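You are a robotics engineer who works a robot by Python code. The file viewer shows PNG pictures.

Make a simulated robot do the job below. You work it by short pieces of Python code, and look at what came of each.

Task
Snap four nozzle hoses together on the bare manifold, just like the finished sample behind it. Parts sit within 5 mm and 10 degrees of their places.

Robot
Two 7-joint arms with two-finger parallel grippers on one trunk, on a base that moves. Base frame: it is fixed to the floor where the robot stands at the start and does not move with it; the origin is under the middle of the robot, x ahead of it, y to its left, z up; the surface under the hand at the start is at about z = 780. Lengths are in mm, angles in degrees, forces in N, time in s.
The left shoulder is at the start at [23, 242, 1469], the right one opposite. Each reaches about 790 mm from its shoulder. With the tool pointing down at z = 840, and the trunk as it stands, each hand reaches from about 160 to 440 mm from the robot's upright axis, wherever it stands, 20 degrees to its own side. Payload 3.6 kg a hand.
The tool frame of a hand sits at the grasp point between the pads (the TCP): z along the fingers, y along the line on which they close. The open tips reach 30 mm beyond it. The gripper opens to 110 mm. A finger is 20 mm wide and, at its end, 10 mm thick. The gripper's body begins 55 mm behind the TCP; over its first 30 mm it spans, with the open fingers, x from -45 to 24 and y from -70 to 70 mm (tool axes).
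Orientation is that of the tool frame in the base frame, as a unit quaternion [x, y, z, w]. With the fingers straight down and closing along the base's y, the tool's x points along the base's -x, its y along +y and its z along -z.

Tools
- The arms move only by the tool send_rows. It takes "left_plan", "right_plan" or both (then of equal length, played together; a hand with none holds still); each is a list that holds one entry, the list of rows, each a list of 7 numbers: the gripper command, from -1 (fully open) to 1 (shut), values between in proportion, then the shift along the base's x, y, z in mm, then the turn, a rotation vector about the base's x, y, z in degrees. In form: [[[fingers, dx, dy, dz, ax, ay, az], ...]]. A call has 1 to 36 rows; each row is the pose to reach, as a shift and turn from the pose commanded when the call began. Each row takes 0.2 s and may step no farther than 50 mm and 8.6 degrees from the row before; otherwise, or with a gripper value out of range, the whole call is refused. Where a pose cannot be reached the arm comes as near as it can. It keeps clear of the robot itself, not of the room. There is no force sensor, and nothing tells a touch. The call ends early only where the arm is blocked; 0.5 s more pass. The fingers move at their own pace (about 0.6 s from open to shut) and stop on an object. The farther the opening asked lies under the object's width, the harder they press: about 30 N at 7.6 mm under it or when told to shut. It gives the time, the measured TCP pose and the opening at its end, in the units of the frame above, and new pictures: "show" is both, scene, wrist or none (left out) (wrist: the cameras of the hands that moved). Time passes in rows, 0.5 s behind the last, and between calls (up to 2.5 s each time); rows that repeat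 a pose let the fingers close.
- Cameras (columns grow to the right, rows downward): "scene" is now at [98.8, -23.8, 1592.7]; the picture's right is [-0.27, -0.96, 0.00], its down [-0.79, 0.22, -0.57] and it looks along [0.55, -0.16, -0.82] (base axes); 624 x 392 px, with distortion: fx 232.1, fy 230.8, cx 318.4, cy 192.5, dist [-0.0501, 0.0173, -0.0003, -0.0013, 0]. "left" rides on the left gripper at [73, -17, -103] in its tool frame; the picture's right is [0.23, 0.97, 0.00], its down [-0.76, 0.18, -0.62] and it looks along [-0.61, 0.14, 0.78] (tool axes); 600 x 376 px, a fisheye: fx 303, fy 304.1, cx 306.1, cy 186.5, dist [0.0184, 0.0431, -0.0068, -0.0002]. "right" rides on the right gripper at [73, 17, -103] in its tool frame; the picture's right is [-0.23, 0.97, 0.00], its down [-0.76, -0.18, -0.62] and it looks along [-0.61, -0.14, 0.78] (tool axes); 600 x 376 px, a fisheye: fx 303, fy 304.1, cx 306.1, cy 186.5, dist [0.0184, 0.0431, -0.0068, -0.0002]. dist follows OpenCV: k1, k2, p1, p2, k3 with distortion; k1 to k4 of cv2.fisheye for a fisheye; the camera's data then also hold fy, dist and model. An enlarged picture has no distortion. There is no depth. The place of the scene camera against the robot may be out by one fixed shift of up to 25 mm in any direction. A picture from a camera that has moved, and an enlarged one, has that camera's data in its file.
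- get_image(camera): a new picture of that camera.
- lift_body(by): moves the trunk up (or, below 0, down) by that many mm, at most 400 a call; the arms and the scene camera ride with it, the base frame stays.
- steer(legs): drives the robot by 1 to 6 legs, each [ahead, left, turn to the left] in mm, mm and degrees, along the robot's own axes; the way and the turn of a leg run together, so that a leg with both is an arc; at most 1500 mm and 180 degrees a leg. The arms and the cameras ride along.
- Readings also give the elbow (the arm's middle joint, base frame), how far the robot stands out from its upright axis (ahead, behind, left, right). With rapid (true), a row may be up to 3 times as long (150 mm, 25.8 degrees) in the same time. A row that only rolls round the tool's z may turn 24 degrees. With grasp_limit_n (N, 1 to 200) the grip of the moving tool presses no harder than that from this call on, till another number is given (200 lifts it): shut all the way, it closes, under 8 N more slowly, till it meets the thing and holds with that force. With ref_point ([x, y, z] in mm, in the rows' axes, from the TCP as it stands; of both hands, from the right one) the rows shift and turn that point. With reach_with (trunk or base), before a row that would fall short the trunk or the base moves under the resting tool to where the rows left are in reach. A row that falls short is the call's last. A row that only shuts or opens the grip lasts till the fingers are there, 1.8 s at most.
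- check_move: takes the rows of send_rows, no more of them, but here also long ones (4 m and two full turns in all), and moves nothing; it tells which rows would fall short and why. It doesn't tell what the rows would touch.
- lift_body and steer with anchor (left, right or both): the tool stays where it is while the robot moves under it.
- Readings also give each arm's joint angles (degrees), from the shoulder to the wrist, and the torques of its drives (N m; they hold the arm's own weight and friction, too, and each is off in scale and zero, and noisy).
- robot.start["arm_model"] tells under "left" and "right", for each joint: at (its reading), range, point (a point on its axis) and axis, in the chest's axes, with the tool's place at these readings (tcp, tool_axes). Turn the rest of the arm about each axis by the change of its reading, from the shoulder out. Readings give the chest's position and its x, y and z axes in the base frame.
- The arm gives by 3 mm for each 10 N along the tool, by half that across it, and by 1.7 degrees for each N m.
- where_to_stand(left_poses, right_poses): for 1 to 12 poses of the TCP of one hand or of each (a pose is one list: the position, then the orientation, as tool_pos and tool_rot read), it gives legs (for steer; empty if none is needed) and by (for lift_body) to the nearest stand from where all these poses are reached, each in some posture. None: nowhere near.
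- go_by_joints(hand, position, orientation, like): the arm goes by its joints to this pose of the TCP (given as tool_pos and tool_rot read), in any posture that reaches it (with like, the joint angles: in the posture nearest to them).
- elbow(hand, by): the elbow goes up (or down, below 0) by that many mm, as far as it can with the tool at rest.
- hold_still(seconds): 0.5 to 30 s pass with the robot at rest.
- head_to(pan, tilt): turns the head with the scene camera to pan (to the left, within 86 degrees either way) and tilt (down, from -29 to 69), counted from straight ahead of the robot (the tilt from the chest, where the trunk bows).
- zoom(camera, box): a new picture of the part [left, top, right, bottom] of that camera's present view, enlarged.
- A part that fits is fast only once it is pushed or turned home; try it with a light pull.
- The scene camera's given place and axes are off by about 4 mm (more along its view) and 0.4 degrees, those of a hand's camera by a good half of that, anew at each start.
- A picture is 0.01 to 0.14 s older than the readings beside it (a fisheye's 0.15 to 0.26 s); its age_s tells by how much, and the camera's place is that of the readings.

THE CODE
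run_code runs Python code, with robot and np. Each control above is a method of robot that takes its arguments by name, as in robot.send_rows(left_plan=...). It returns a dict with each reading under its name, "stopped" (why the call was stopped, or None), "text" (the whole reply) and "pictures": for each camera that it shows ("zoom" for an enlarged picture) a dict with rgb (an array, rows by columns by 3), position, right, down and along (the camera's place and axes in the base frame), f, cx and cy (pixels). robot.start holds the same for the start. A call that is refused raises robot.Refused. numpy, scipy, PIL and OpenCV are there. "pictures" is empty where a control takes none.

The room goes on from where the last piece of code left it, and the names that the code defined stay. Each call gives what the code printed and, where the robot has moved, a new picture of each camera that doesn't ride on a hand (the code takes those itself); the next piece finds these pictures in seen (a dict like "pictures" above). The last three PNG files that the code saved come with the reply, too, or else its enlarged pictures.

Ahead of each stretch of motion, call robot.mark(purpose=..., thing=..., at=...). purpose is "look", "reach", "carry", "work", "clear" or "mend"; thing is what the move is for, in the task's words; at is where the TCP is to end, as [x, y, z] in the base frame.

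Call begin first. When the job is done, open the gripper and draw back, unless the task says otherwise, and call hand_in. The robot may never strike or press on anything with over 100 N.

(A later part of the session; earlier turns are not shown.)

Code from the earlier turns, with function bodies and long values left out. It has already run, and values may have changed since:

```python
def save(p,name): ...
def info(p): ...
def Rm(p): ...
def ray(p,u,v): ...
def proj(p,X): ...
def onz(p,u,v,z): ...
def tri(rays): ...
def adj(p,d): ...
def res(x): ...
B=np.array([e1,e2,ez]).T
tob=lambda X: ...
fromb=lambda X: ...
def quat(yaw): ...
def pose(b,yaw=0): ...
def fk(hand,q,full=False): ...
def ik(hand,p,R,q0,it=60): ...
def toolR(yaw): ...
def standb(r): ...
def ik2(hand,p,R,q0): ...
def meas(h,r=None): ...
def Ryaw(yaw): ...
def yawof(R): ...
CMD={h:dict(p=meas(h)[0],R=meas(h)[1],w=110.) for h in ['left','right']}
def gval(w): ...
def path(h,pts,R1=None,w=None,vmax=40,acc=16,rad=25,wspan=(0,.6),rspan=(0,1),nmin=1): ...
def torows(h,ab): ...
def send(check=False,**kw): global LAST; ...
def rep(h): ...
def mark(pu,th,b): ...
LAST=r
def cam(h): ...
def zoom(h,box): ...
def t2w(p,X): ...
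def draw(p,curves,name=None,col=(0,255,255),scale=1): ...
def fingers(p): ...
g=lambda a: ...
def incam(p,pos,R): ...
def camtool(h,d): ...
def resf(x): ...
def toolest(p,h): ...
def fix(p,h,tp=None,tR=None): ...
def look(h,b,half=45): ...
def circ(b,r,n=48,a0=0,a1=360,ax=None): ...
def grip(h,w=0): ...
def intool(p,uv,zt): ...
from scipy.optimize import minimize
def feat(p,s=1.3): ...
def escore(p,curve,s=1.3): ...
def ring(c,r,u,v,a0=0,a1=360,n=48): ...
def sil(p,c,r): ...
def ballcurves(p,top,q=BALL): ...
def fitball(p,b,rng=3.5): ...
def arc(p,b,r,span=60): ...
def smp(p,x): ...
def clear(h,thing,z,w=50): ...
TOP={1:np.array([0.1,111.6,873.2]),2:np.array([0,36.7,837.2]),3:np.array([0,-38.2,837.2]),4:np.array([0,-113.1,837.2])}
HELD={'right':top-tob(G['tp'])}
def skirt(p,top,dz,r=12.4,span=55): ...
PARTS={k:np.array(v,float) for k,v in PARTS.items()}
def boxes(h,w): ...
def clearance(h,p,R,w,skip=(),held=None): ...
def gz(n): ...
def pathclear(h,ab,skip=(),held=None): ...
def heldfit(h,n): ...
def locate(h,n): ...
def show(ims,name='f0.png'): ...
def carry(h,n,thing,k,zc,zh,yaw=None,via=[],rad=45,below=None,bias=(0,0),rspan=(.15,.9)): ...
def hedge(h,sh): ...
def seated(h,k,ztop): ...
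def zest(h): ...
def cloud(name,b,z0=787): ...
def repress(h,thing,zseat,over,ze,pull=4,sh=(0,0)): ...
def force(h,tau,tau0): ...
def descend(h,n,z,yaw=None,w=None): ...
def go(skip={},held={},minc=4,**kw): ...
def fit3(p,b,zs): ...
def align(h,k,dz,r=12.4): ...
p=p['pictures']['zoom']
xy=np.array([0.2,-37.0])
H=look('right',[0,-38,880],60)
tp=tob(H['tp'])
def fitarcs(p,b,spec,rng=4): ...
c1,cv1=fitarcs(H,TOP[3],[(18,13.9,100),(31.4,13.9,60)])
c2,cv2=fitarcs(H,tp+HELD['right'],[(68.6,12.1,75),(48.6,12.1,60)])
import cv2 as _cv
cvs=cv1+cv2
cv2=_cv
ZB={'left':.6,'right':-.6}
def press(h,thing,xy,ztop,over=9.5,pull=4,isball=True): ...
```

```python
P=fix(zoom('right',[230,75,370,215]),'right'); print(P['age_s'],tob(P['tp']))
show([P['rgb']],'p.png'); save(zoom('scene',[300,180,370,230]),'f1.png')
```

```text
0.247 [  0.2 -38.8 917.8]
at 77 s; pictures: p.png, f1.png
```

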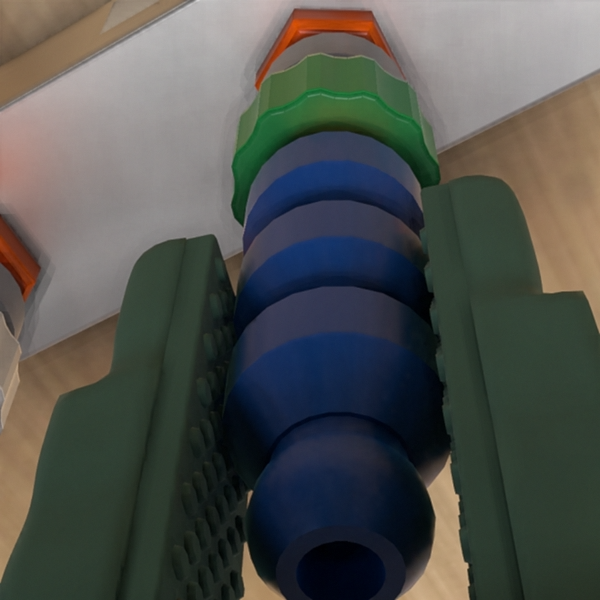

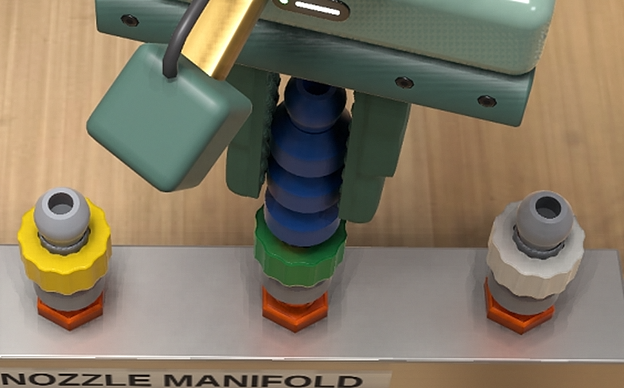

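```python
c=CMD['right']; xy=tob(c['p'])[:2]; mark('mend','green valve',[*xy,911.5])
send(right=[(fromb([*xy,z]),c['R'],0) for z in (912,907,903,903)])
P1=fix(zoom('right',[230,75,370,215]),'right'); print(tob(P1['tp']))
show([P1['rgb']],'p.png'); save(zoom('scene',[300,180,370,230]),'f1.png')
```

```text
right t 78.4 at [ -0.3 -37.6 911.6] err [-0.5 -0.6  8.6] rot [ 0.1 -0.2 -0.2] w 23.0 q [  80   19  -93   95 -137  100 -118]
[ -0.1 -38.1 911.5]
at 78 s; pictures: scene, p.png, f1.png
```

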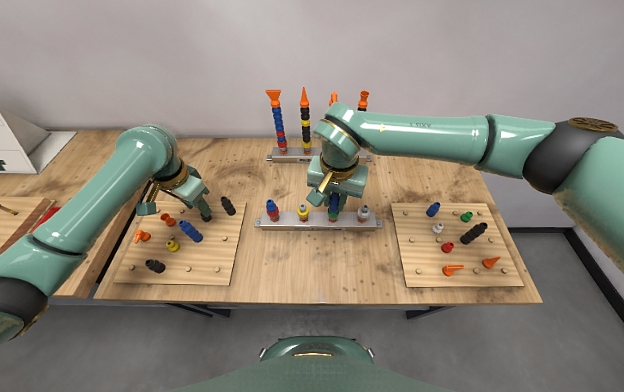

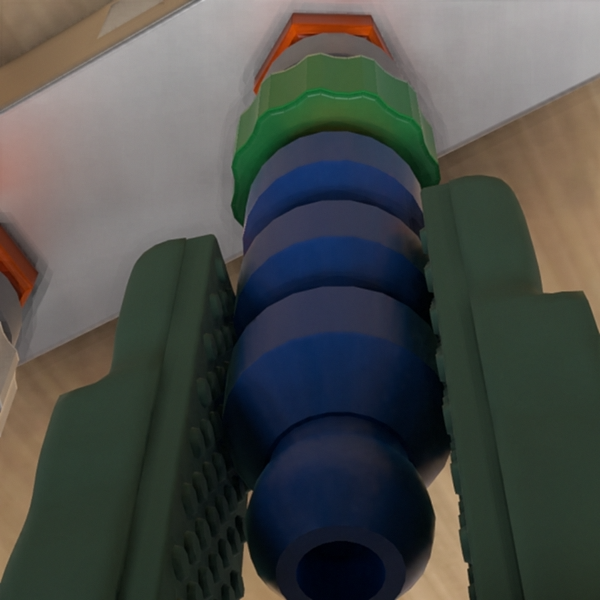

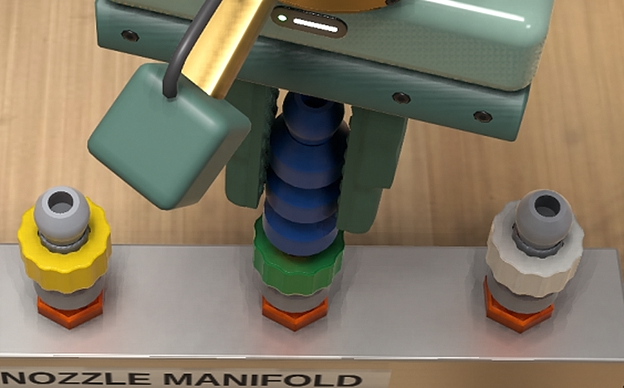

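```python
def clear(h,thing,z,w=44):
    c=CMD[h]; b=tob(c['p']); mark('clear',thing,[b[0],b[1],z]); p0=fromb([b[0],b[1],zest(h)-ZB[h]-.5])
    pre=[(p0,c['R'],0),(p0,c['R'],w),(p0,c['R'],w)]
    keep=c['p']; c['p']=p0; up=[(p,R,w) for p,R,_ in path(h,[[b[0],b[1],z]],vmax=30,acc=12)]; c['p']=keep
    return send(**{h:pre+up})
clear('right','blue three-link chain',976); im=seated('right',3,933)
mark('reach','single black link',[*PARTS['black1'][:2],820.5])
go(left=descend('left','black1',820.5),right=path('right',[[-12,-200,965],[*PARTS['white1'][:2],915],[*PARTS['white1'][:2],866]],Ryaw(15),44,rad=35,rspan=(0,.8)),skip={'left':['black1']},minc=3)
grip('left')
show([im,heldfit('left','black1'),locate('right','white1')])
print([ (y,clearance('right',fromb([*PARTS['white1'][:2],820.5]),Ryaw(y),44,['white1'])) for y in (10,15,20,25)])
```

```text
right t 80.6 at [ -1.2 -37.9 974.9] err [-1.4 -0.9 -1.1] rot [ 0.1 -0.2 -0.2] w 44.0 q [  88   20  -91  100 -132  106 -118]
H 3 top [  1.9 -39.2 933. ]
left rows 5 clearance (2.3, 'tip', 'peg30_310')
Traceback (most recent call last):
  File "code53", line 9, in <module>
    go(left=descend('left','black1',820.5),right=path('right',[[-12,-200,965],[*PARTS['white1'][:2],915],[*PARTS['white1'][:2],866]],Ryaw(15),44,rad=35,rspan=(0,.8)),skip={'left':['black1']},minc=3)
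    ~~^^^^^^^^^^^^^^^^^^^^^^^^^^^^^^^^^^^^^^^^^^^^^^^^^^^^^^^^^^^^^^^^^^^^^^^^^^^^^^^^^^^^^^^^^^^^^^^^^^^^^^^^^^^^^^^^^^^^^^^^^^^^^^^^^^^^^^^^^^^^^^^^^^^^^^^^^^^^^^^^^^^^^^^^^^^^^^^^^^^^^^^^^^^^^^^^
  File "code43", line 5, in go
    return _go(skip=skip,held=held,minc=minc,**kw)
  File "code33", line 13, in go
    assert c[0]>=minc,'too near'
           ^^^^^^^^^^
AssertionError: too near
at 81 s; pictures: scene, 203_zoom.png, 205_zoom.png
```

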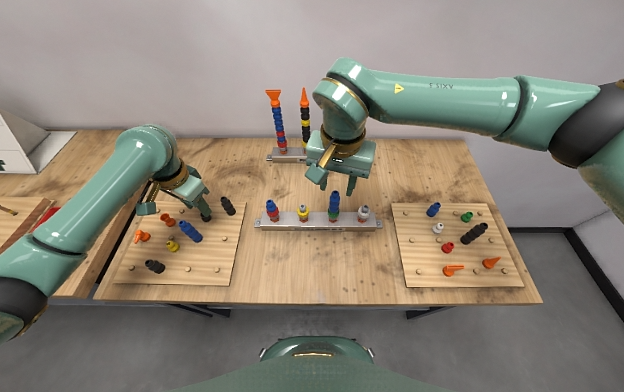

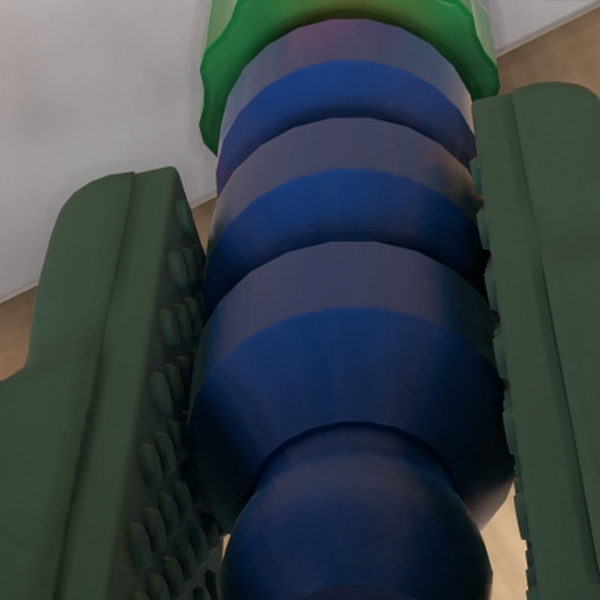

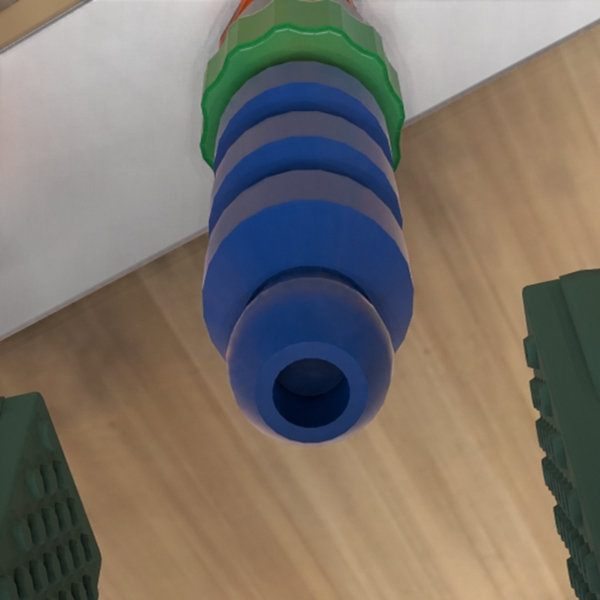

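```python
TOP[3]=np.array([0,-38,933.])
def table(h,n,z,yaws,gone=(),w=40):
    print(n,[(y,*min(clearance(h,fromb([*PARTS[n][:2],z]),Ryaw(y),ww,[n,*gone]) for ww in (w,23))[::2]) for y in yaws])
table('left','black1',820.5,(-10,0,5,10,20))
table('right','white1',820.5,(5,10,15,20,25))
table('right','green1',820.5,(-60,-45,-30,-15,0,15),['white1'])
table('right','red1',820.5,(-60,-45,-30,-15,0,15,25),['white1','black4'])
table('left','yel1',820.5,(-30,-15,0,15,30,45),['blue4'])
```

```text
black1 [(-10, 2.6, 'peg30_310'), (0, 4.8, 'peg30_310'), (5, 5.9, 'peg30_310'), (10, 7.2, 'peg30_310'), (20, 9.8, 'peg30_310')]
white1 [(5, 2.7, 'black4'), (10, 8.3, 'black4'), (15, 11.2, 'peg-50_-310'), (20, 10.2, 'peg-50_-310'), (25, 9.0, 'peg-50_-310')]
green1 [(-60, 0.0, 'peg30_-380'), (-45, 0.0, 'peg30_-380'), (-30, 0.0, 'peg30_-380'), (-15, 0.0, 'peg30_-380'), (0, 0.0, 'peg30_-380'), (15, 4.9, 'peg30_-380')]
red1 [(-60, 0.0, 'peg-50_-310'), (-45, 0.0, 'peg-50_-310'), (-30, 0.0, 'peg-50_-310'), (-15, 2.1, 'peg-50_-310'), (0, 6.0, 'peg-50_-310'), (15, 9.4, 'peg-50_-310'), (25, 11.9, 'peg-50_-310')]
yel1 [(-30, 0.0, 'peg-50_380'), (-15, 4.8, 'peg-50_380'), (0, 10.0, 'peg-50_380'), (15, 13.8, 'peg-50_380'), (30, 13.5, 'black2'), (45, 3.6, 'black2')]
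at 81 s; pictures: none, as the robot has not moved
```

```python
mark('reach','single black link',[*PARTS['black1'][:2],820.5])
xy=PARTS['black1'][:2]
go(left=path('left',[[*xy,846],[*xy,820.5]],Ryaw(12),40,vmax=22,acc=10,rspan=(0,.7)),right=path('right',[[-12,-200,965],[*PARTS['white1'][:2],915],[*PARTS['white1'][:2],866]],Ryaw(15),42,rad=35,rspan=(0,.8)),skip={'left':['black1']},minc=3)
grip('left')
show([heldfit('left','black1'),locate('right','white1')])
```

```text
left rows 9 clearance (10.0, 'fing', 'black3')
right rows 11 clearance (10.6, 'tip', 'H3')
left t 83.3 at [  8.7 301.9 822.7] err [-0.5  0.   2.2] rot [-0.   0.1 -0. ] w 40.7 q [  30   35  -30   94   83 -121   80]
right t 83.3 at [ -20.7 -311.1  867. ] err [-0.2  1.3  1. ] rot [-0.2 -0.1 -0. ] w 42.2 q [  80   61 -101  108 -130   81 -168]
left t 83.8 at [  8.1 302.  822.2] err [-1.1  0.1  1.7] rot [-0.   0.1 -0. ] w 21.3 q [  30   35  -30   94   83 -121   80]
black1 held [  8.9 301.2 820.3] [ 0.4 -0.6 -1.2]
white1 found [ -20.  -311.8  820.3] was [ -20.5 -312.4  820.3] hand [ -21.3 -311.5  867.2]
at 84 s; pictures: scene, f0.png
```

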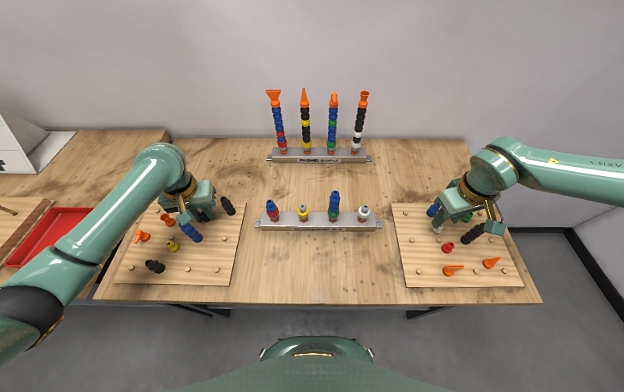

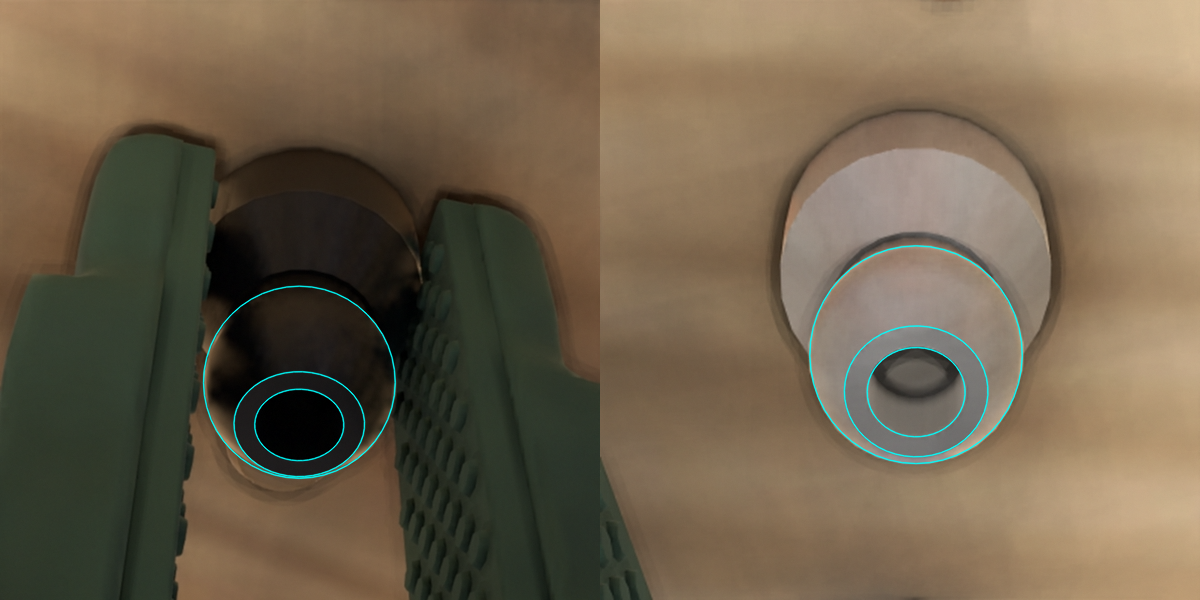

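```python
HELD['left'][2]=-1.4
carry('left','black1','single black link',4,986,950,yaw=-20,rad=40)
sh=align('left',4,28)
```

```text
left rows 17 clearance (18.5, 'fing', 'black3')
left t 87.6 at [   0.2 -113.6  949.7] err [ 0.3 -2.1 -0.3] rot [0.  0.  0.1] w 21.6 q [  67  -14  -67   68   98 -130   97]
target [  -1.2 -113.2  873.4] held rel [ 0.3 -0.7 -1.4] skirt off toward cam 0.15 shift [-1.   0.8] tp [  -0.3 -113.4  949.8] [ -0.1  -0.1 -19.9]
at 88 s; pictures: scene, f0.png
```

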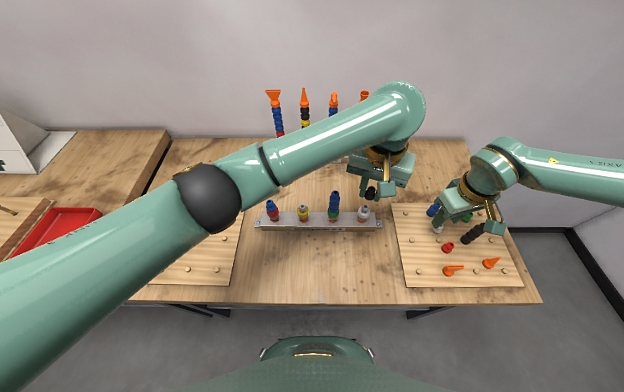

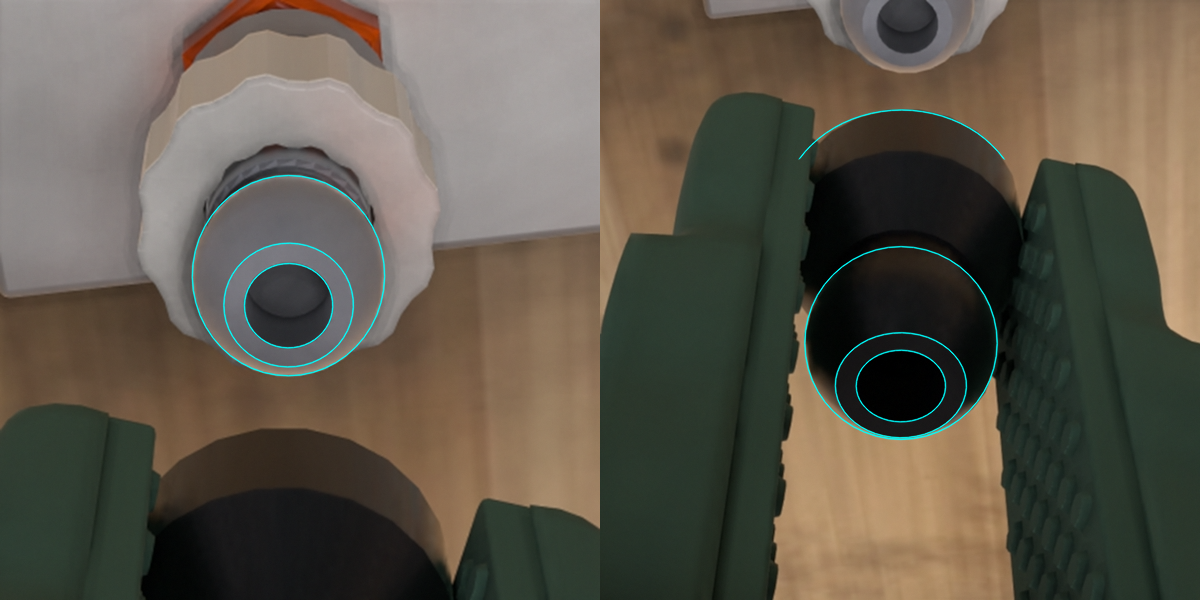

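```python
def press(h,thing,xy,ztop,k,over=8.5,ball=True):
    c=CMD[h]; b=tob(c['p']); ze=ZB[h]; zseat=ztop-HELD[h][2]; mark('work',thing,[*xy,zseat]); zc=zseat-ze
    p1=path(h,[[*xy,(b[2]+zc+18)/2],[*xy,zc+18]],vmax=20,acc=12) if b[2]>zc+24 else []
    p1+=[(fromb([*xy,zc+dz]),c['R'],0) for dz in (12,6,0,-over*.6,-over,-over)]
    r=send(**{h:p1}); P1=look(h,[*xy,ztop-22],70); z1=tob(P1['tp'])[2]
    print('pressed z',round(z1,1),'expected',round(zseat,1),'force',round((z1-ze-zc+over)*3.33))
    im=P1['rgb']
    if ball:
        c0=fitball(P1,[*TOP[k][:2],ztop],4); c3=fit3(P1,c0,np.arange(ztop-6,ztop+9,1.)); print('top at seat height',c0,'top by size',c3); im=draw(P1,ballcurves(P1,fromb(c0)))
    show([im],'p.png'); ok=not r['stopped'] and -7.5<z1-zseat<2.5
    if ok: TOP[k]=np.array([*TOP[k][:2],ztop])
    else: print('NOT AT SEAT')
    return ok
ok=press('left','single black link',np.array([-.8,-112.3]),893,4)
```

```text
left t 89.7 at [  -0.8 -112.6  894.3] err [ 0.  -0.3  9. ] rot [-0.2 -0.2  0.1] w 21.4 q [  62  -14  -68   63   87 -120   88]
pressed z 894.1 expected 894.4 force 27
top at seat height [  -0.8 -113.2  893. ] top by size [  -0.  -113.2  892. ]
at 90 s; pictures: scene, p.png
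```

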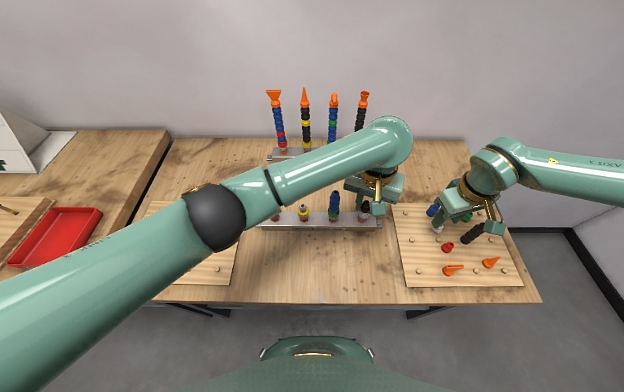

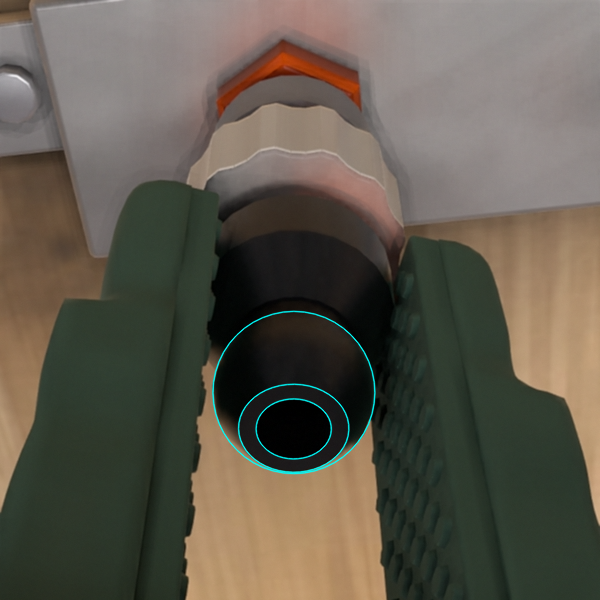

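```python
def peek(h,k): 
    return look(h,TOP[k]-[0,0,25],60)['rgb']
clear('left','single black link',976); im=peek('left',4)
mark('reach','single white link',[*PARTS['white1'][:2],820.5])
go(right=descend('right','white1',821),left=path('left',[[15,170,976],[*PARTS['black3'][:2],945],[*PARTS['black3'][:2],905]],Ryaw(0),44,rad=40,rspan=(0,.8)),skip={'right':['white1']},minc=3)
grip('right')
show([im,heldfit('right','white1'),locate('left','black3')])
```

```text
left t 92.2 at [   1.5 -110.9  976.9] err [2.3 1.4 0.9] rot [-0.2  0.2  0.1] w 44.4 q [  70  -13  -67   69  104 -134  101]
right rows 5 clearance (14.7, 'body', 'black4')
left rows 13 clearance (13.0, 'tip', 'H3')
left t 95.3 at [ 30.  240.9 906.2] err [-0.3  1.4  1.2] rot [-0.1 -0.1 -0.1] w 44.4 q [  50   38  -48   99  102 -128   89]
right t 95.3 at [ -21.7 -311.8  820.2] err [-2.2 -0.3 -0.8] rot [-0.2 -0.1 -0. ] w 42.2 q [  74   58 -102  102 -130   74 -166]
right t 96.1 at [ -21.1 -311.9  820.3] err [-1.6 -0.3 -0.7] rot [-0.1 -0.  -0. ] w 22.6 q [  74   58 -102  102 -130   74 -166]
white1 held [ -21.  -312.2  820.3] [-0.4  0.4 -0.8]
black3 found [ 30.2 238.8 860.3] was [ 30.3 239.5 860.3] hand [ 30.3 239.7 905.9]
at 96 s; pictures: scene, f0.png
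```

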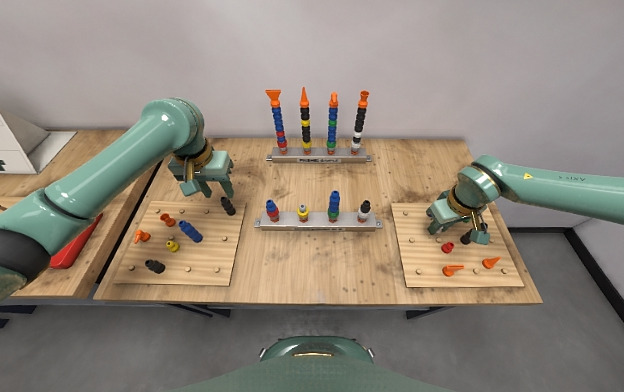

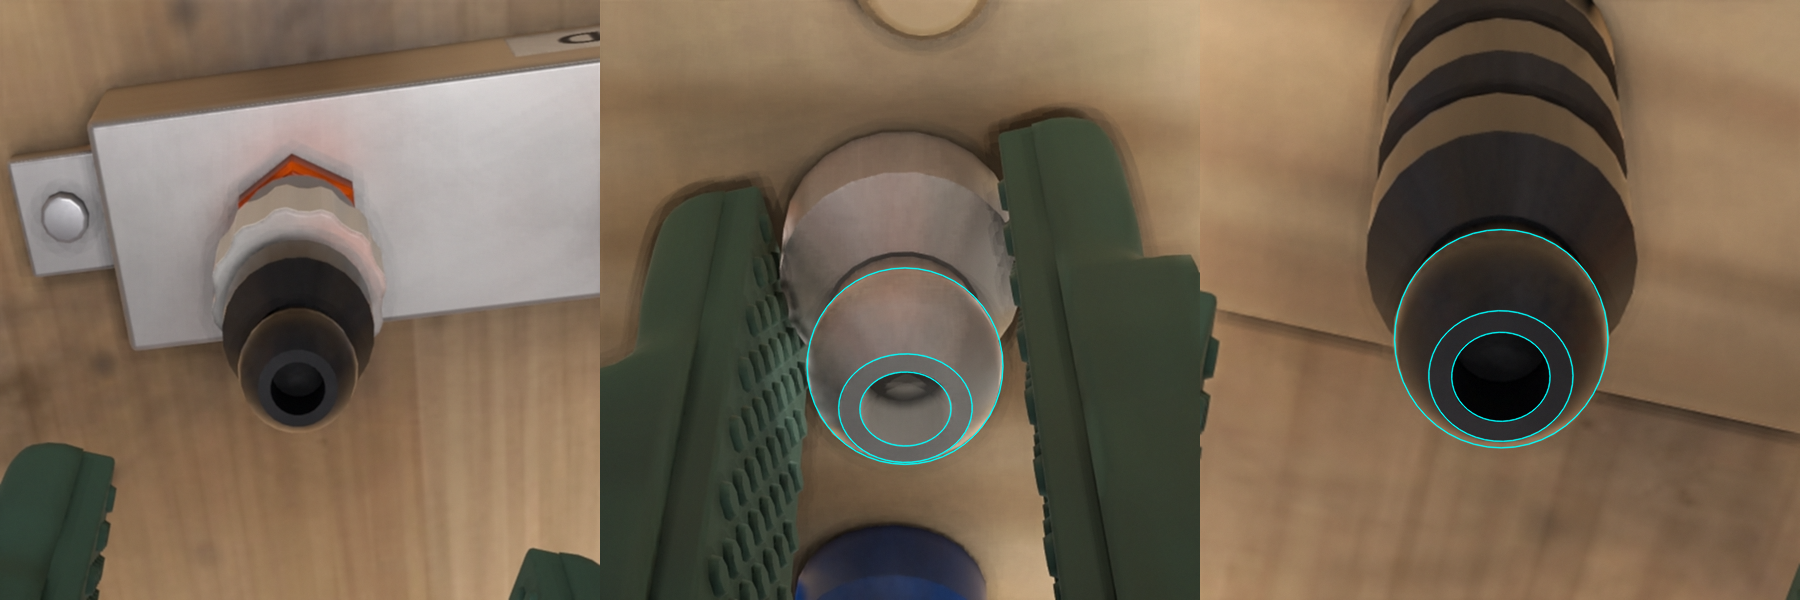

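```python
for k,v in {1:(.3,111.7),2:(-.2,36.9),3:(-.2,-37.8),4:(-.3,-112.5)}.items(): TOP[k][:2]=v
BIAS={'left':np.array([-.2,.2]),'right':np.array([-.9,-.3])}
def align(h,k,dz,r=12.4):
    H=look(h,TOP[k],40); tp=tob(H['tp']); H2=look(h,tp+HELD[h]-[0,0,dz*.4],int(np.clip(35+dz*.8,60,100)))
    tg=fitball(H,TOP[k]); top=fitball(H2,tp+HELD[h]); o,cv=skirt(H2,top,dz,r)
    d=H2['tR'].apply([1,0,0])@B; rel=top+d*o-tp; xy=((tg+TOP[k])/2-rel)[:2]-BIAS[h]
    print('target',tg,'held rel',top-tp,'skirt off toward cam',round(o,2),'seen shift',(tg-tp-rel)[:2],'cmd shift',xy-tob(CMD[h]['p'])[:2],yawof(H['tR']))
    show([draw(H,ballcurves(H,fromb(tg))),draw(H2,ballcurves(H2,fromb(top))+[cv])])
    return xy
HELD['right'][2]=-.4
carry('right','white1','single white link',4,977,967,yaw=0,rad=60,bias=-BIAS['right'])
xy=align('right',4,28)
```

```text
right rows 11 clearance (14.7, 'body', 'black4')
right t 98.7 at [  -0.2 -113.2  965.6] err [-1.2 -0.6 -1.4] rot [-0.2 -0.   0.1] w 22.6 q [  89   33  -93  107 -130  103 -137]
target [  -0.3 -112.5  893. ] held rel [-0.6  0.5 -0.4] skirt off toward cam -0.0 seen shift [0.5 1.3] cmd shift [ 0.2 -0.1] [-0.3  0.  -0. ]
at 99 s; pictures: scene, f0.png
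```

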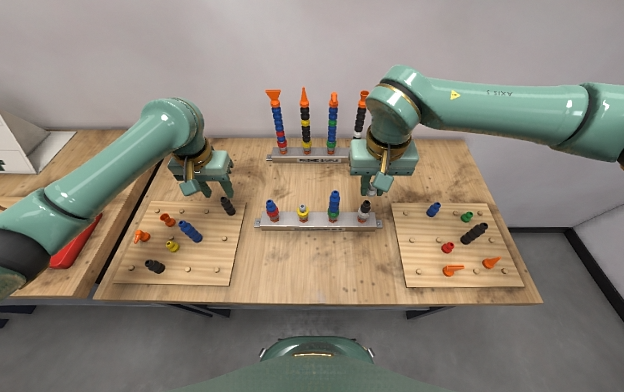

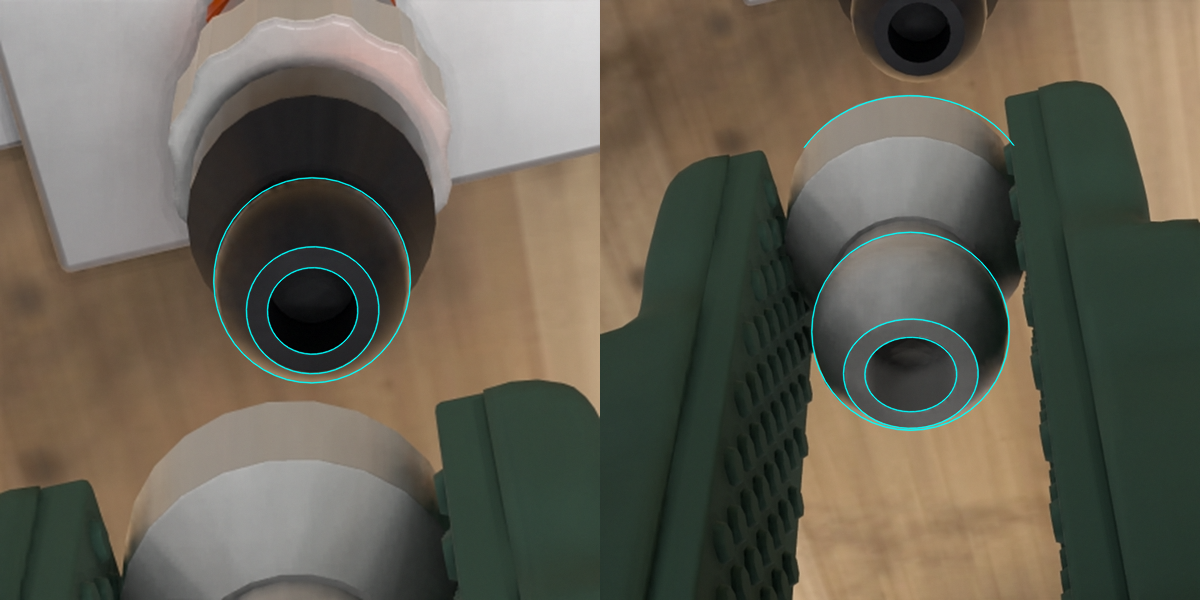

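```python
assert press('right','single white link',xy+[0,.4],913,4)
clear('right','single white link',958); im=peek('right',4)
mark('reach','black three-link chain',[*PARTS['black3'][:2],838.5])
go(left=descend('left','black3',838.5),right=path('right',[[-45,-350,955],[*PARTS['black4'][:2],925]],Ryaw(-10),44,rad=40),skip={'left':['black3']},minc=3)
grip('left')
show([im,heldfit('left','black3'),locate('right','black4')])
table('right','black4',859,(-30,-20,-10,0),w=44)
```

```text
right t 100.7 at [   0.2 -111.7  913.4] err [-1.   0.6  7.9] rot [-0.3 -0.3 -0.3] w 22.6 q [  83   32  -96  103 -134   97 -135]
pressed z 913.5 expected 913.4 force 29
top at seat height [  -0.4 -112.3  913. ] top by size [   0.3 -112.5  912. ]
right t 102.7 at [   0.3 -111.2  959.4] err [-0.8  1.1  1.4] rot [-0.2  0.2  0.1] w 44.1 q [  88   33  -94  106 -130  101 -137]
left rows 6 clearance (35.1, 'tip', 'peg30_310')
right rows 10 clearance (14.6, 'tip', 'H4')
left t 105.1 at [ 29.8 239.9 840.7] err [-0.5  1.1  2.2] rot [-0.2 -0.  -0.3] w 44.4 q [  42   34  -46   92   88 -118   78]
right t 105.1 at [ -49.4 -381.5  925.5] err [ 0.6 -0.8  0.5] rot [-0.1  0.1 -0.2] w 44.1 q [  83   76  -96  114 -127   88 -156]
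left t 105.6 at [ 29.2 239.4 839.1] err [-1.1  0.7  0.6] rot [-0.2 -0.  -0.3] w 22.9 q [  42   34  -46   92   88 -118   78]
black3 held [ 27.9 239.1 860.3] [-1.3 -0.4 20.9]
black4 found [ -49.9 -381.1  880.3] was [ -50.  -380.7  880.3] hand [ -49.6 -381.6  925.6]
black4 [(-30, 24.6, 'cone'), (-20, 27.4, 'red1'), (-10, 23.8, 'red1'), (0, 22.0, 'red1')]
at 106 s; pictures: scene, p.png, f0.png
```

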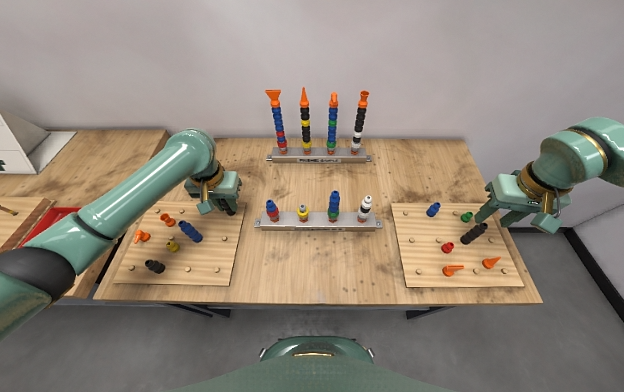

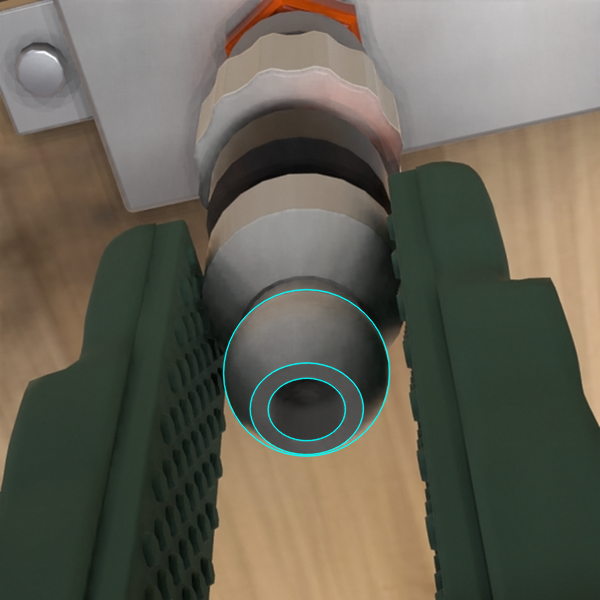

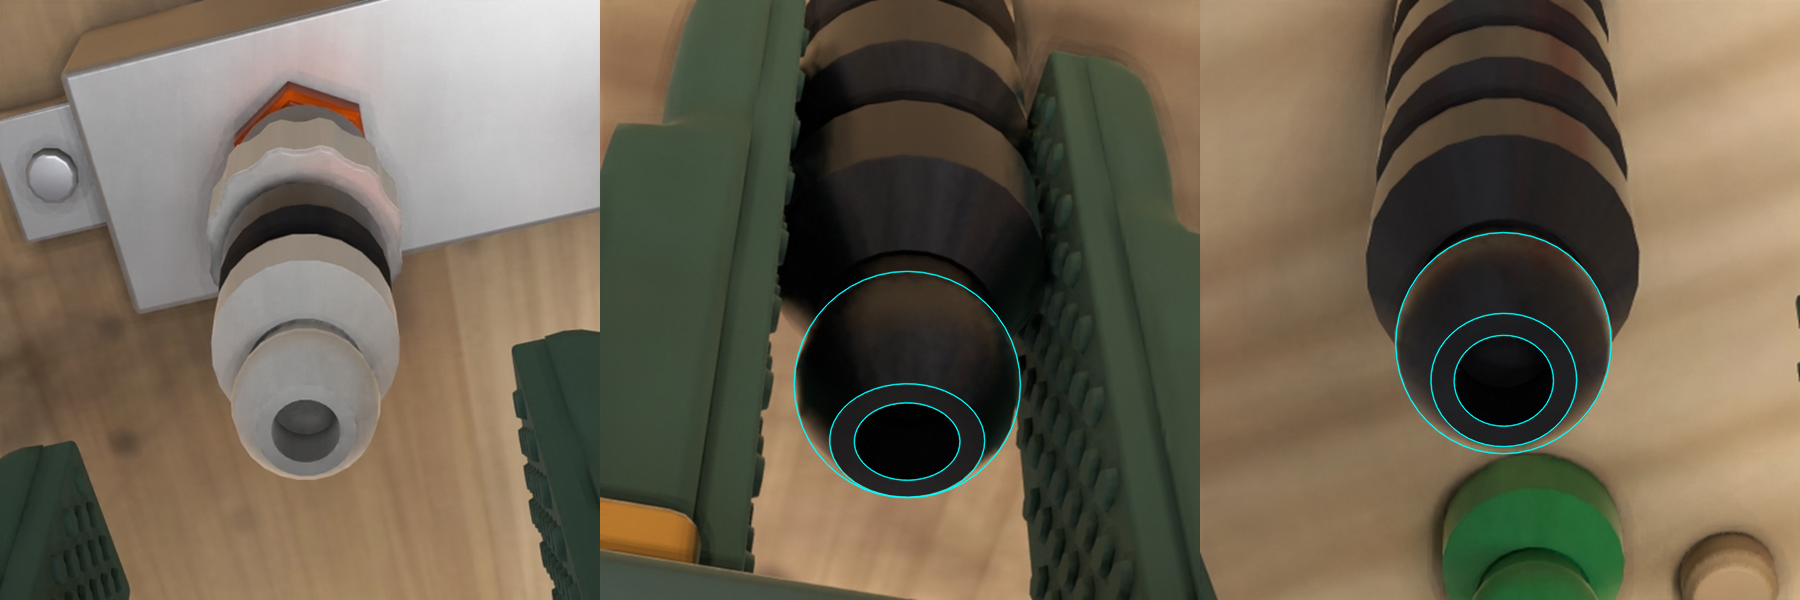

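```python
HELD['left'][2]=20.3
carry('left','black3','black three-link chain',2,978,968,yaw=-8,rad=50,bias=-BIAS['left'])
xy=align('left',2,68)
```

```text
left rows 11 clearance (33.5, 'held', 'H1')
left t 108.2 at [  3.   37.3 970.7] err [1.6 0.4 2.7] rot [-0.1  0.2 -0.2] w 22.9 q [  68   14  -67   97  114 -136  116]
target [  0.4  36.6 873.3] held rel [-0.7 -0.1 20.3] skirt off toward cam 0.05 seen shift [-1.1 -0.7] cmd shift [-0.3 -0.3] [-0.1  0.2 -8.1]
at 108 s; pictures: scene, f0.png
```

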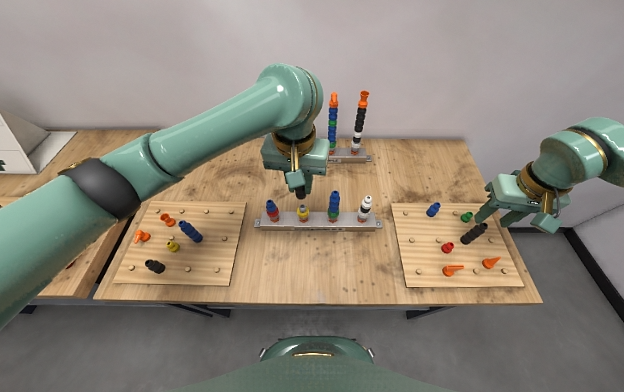

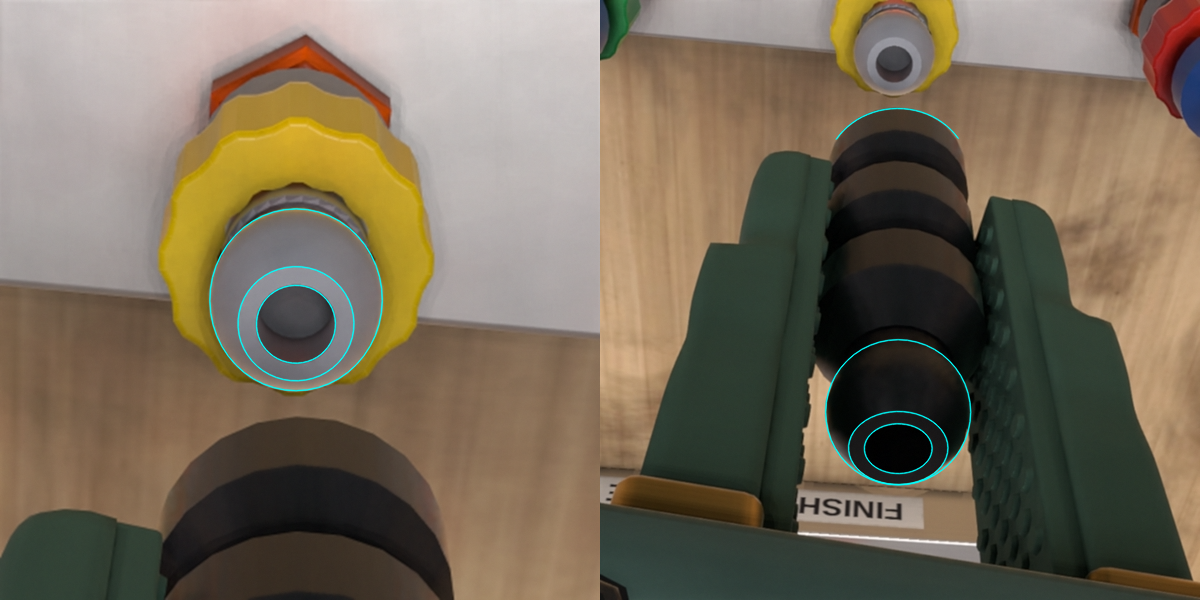

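```python
ZB['left']=1.
assert press('left','black three-link chain',xy+[-.4,-.1],933,2)
clear('left','black three-link chain',977); im=peek('left',2)
mark('reach','black four-link chain',[*PARTS['black4'][:2],859])
go(right=descend('right','black4',859.3),left=path('left',[[-45,285,965],[*PARTS['blue4'][:2],926]],Ryaw(0),44,rad=40),skip={'right':['black4']},minc=3)
grip('right')
show([im,heldfit('right','black4'),locate('left','blue4')])
```

```text
left t 110.2 at [ -0.6  37.7 912.1] err [-1.3  1.2  8.9] rot [-0.1 -0.1 -0.3] w 22.9 q [  58   12  -64   93  101 -132  107]
pressed z 912.2 expected 912.7 force 27
top at seat height [ -1.9  36.5 933. ] top by size [ -1.   36.5 932. ]
left t 112.3 at [  0.1  35.7 977.3] err [-0.6 -0.8  0.3] rot [ 0.  -0.1 -0.3] w 43.9 q [  69   14  -67   98  116 -136  117]
right rows 5 clearance (24.0, 'tip', 'red1')
left rows 10 clearance (12.3, 'tip', 'H2')
left t 114.7 at [-49.8 310.4 925.8] err [ 0.2  0.8 -0.2] rot [ 0.   0.  -0.3] w 43.9 q [  40   58  -43  119  107 -122   88]
right t 114.7 at [ -50.5 -381.4  859.1] err [-1.  -0.5 -0.2] rot [-0.1 -0.  -0.1] w 44.1 q [  75   72  -98  108 -128   77 -151]
right t 115.5 at [ -50.6 -381.6  859.1] err [-1.1 -0.6 -0.2] rot [-0.1 -0.  -0.1] w 22.7 q [  75   72  -98  108 -128   77 -152]
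black4 held [ -50.8 -382.4  880.3] [-0.7  0.3 21. ]
blue4 found [-49.7 309.  880.3] was [-50.  309.6 880.3] hand [-49.6 309.5 926.2]
at 116 s; pictures: scene, p.png, f0.png
```

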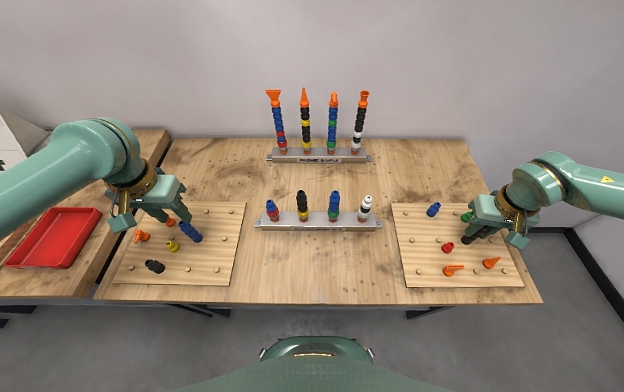

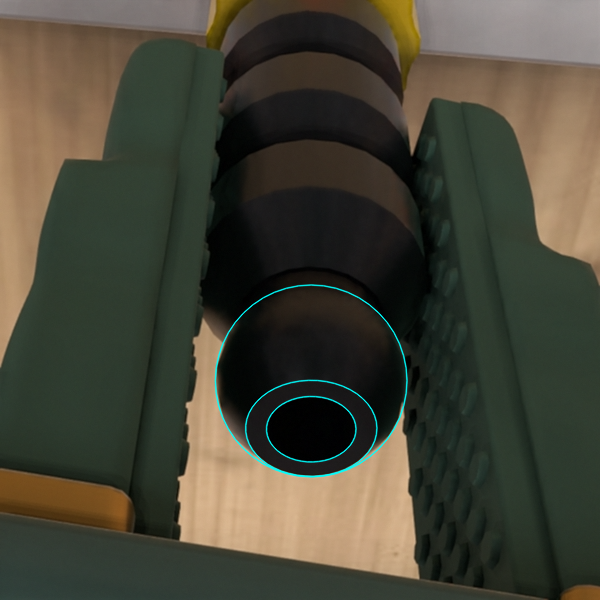

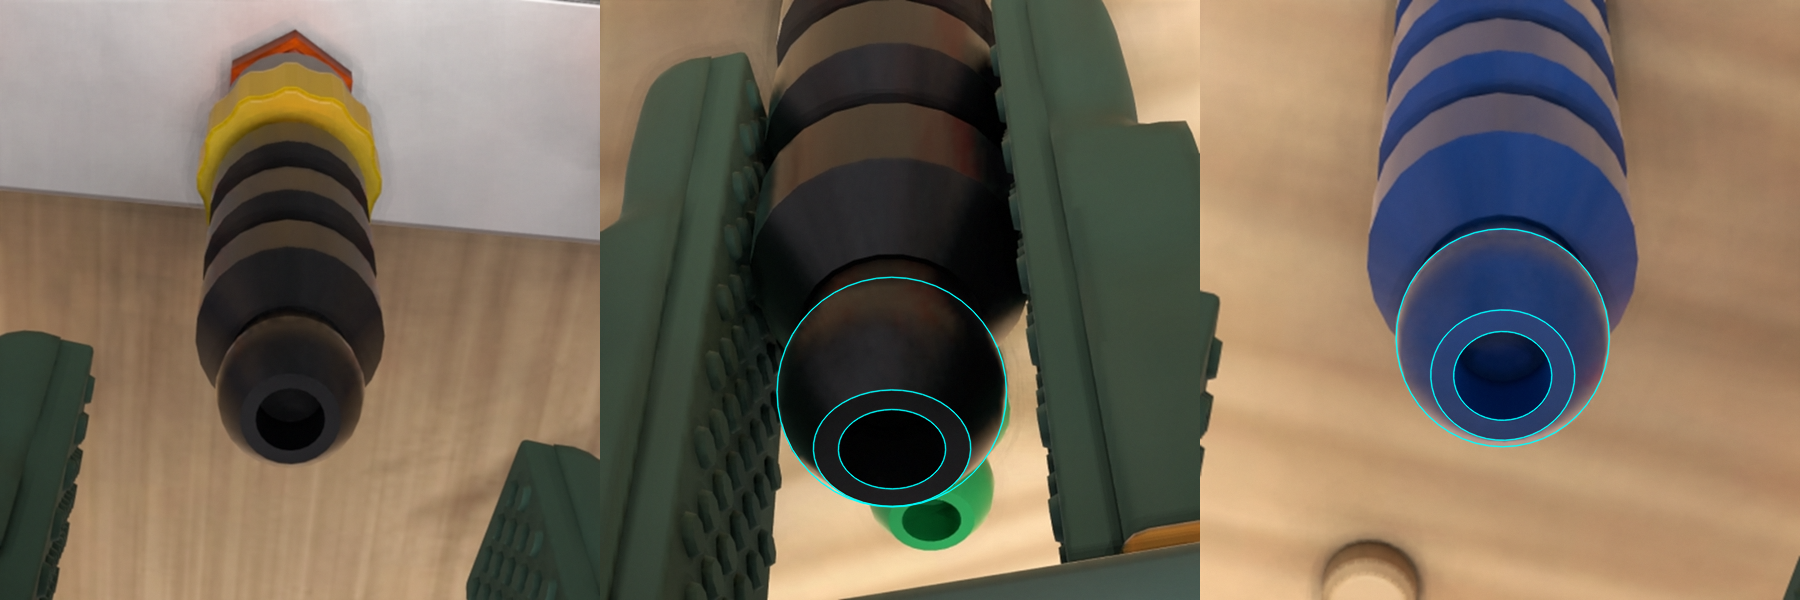

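```python
def carry(h,n,thing,k,zl,zc,zh,yaw=None,via=[],rad=45,below=None,rspan=(.15,.9),minc=4):
    c=CMD[h]; b=tob(c['p']); R1=c['R'] if yaw is None else Ryaw(yaw)
    Hn=((R1*c['R'].inv()).apply(B@HELD[h]))@B
    xy=TOP[k][:2]-Hn[:2]-BIAS[h]; below=below or b[2]-787
    mark('carry',thing,[*xy,zh])
    pts=[[b[0],b[1],zl]]+via+[[*xy,zc],[*xy,zh]]
    go(**{h:path(h,pts,R1,rad=rad,rspan=rspan)},held={h:below},skip={h:[n]},minc=minc)
    HELD[h]=Hn; PARTS.pop(n)
HELD['right'][2]=21.3
carry('right','black4','black four-link chain',4,960,1045,1033,yaw=-10,rad=60)
xy=align('right',4,88)
```

```text
right rows 12 clearance (30.6, 'held', 'red1')
right t 118.3 at [   1.8 -111.7 1032.2] err [ 0.5  0.8 -0.8] rot [-0.1 -0.  -0.1] w 22.7 q [  94   33  -89  107 -127  111 -131]
target [  -0.4 -113.7  913. ] held rel [-1.   0.4 21.3] skirt off toward cam -0.4 seen shift [-1.4 -1.4] cmd shift [-0.2 -0.7] [ -0.2   0.1 -10.1]
at 118 s; pictures: scene, f0.png
```

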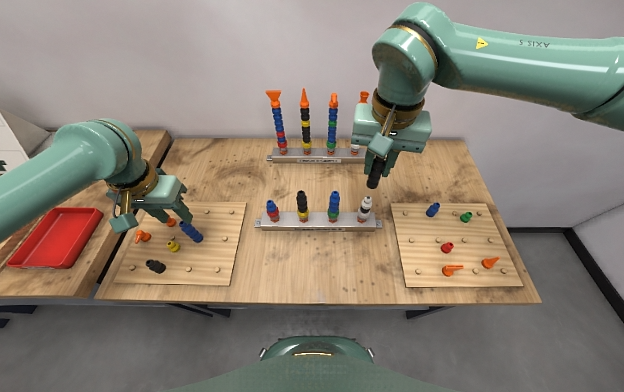

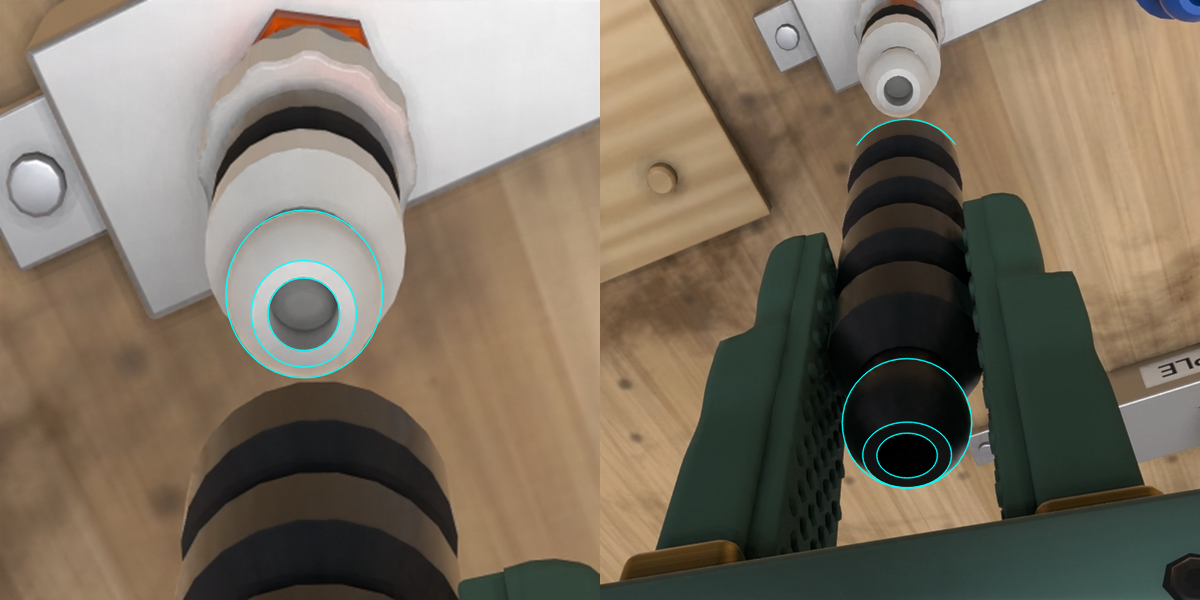

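```python
assert press('right','black four-link chain',xy+[-.3,0],993,4)
clear('right','black four-link chain',1038); im=peek('right',4)
mark('reach','single red link',[*PARTS['red1'][:2],866])
go(right=path('right',[[-35,-215,1036],[*PARTS['red1'][:2],915],[*PARTS['red1'][:2],866]],Ryaw(10),42,rad=50,rspan=(.3,.95)),minc=3)
show([im,locate('right','red1')])
table('right','red1',820.5,(5,10,15),w=42)
```

```text
right t 120.3 at [   0.8 -112.8  971.1] err [-0.   0.3  7.3] rot [-0.2 -0.1 -0.1] w 22.6 q [  88   33  -92  106 -131  104 -128]
pressed z 971.6 expected 971.7 force 28
top at seat height [  -0.6 -113.   993. ] top by size [   0.2 -113.4  992. ]
right t 122.7 at [  -0.9 -112.6 1037.7] err [-1.7  0.6 -0.3] rot [ 0.2 -0.1 -0.2] w 43.4 q [  96   34  -89  108 -126  110 -130]
right rows 11 clearance (14.4, 'tip', 'H4')
right t 125.3 at [ -74.2 -322.2  866.1] err [-1.2  1.2  0.1] rot [ 0.  -0.  -0.1] w 42.4 q [  77   69 -102  118 -134   80 -158]
red1 found [ -74.9 -323.9  820.3] was [ -73.  -323.4  820.3] hand [ -74.  -322.6  866.3]
red1 [(5, 9.1, 'peg-50_-310'), (10, 10.1, 'peg-50_-310'), (15, 11.3, 'peg-50_-310')]
at 125 s; pictures: scene, p.png, f0.png
```

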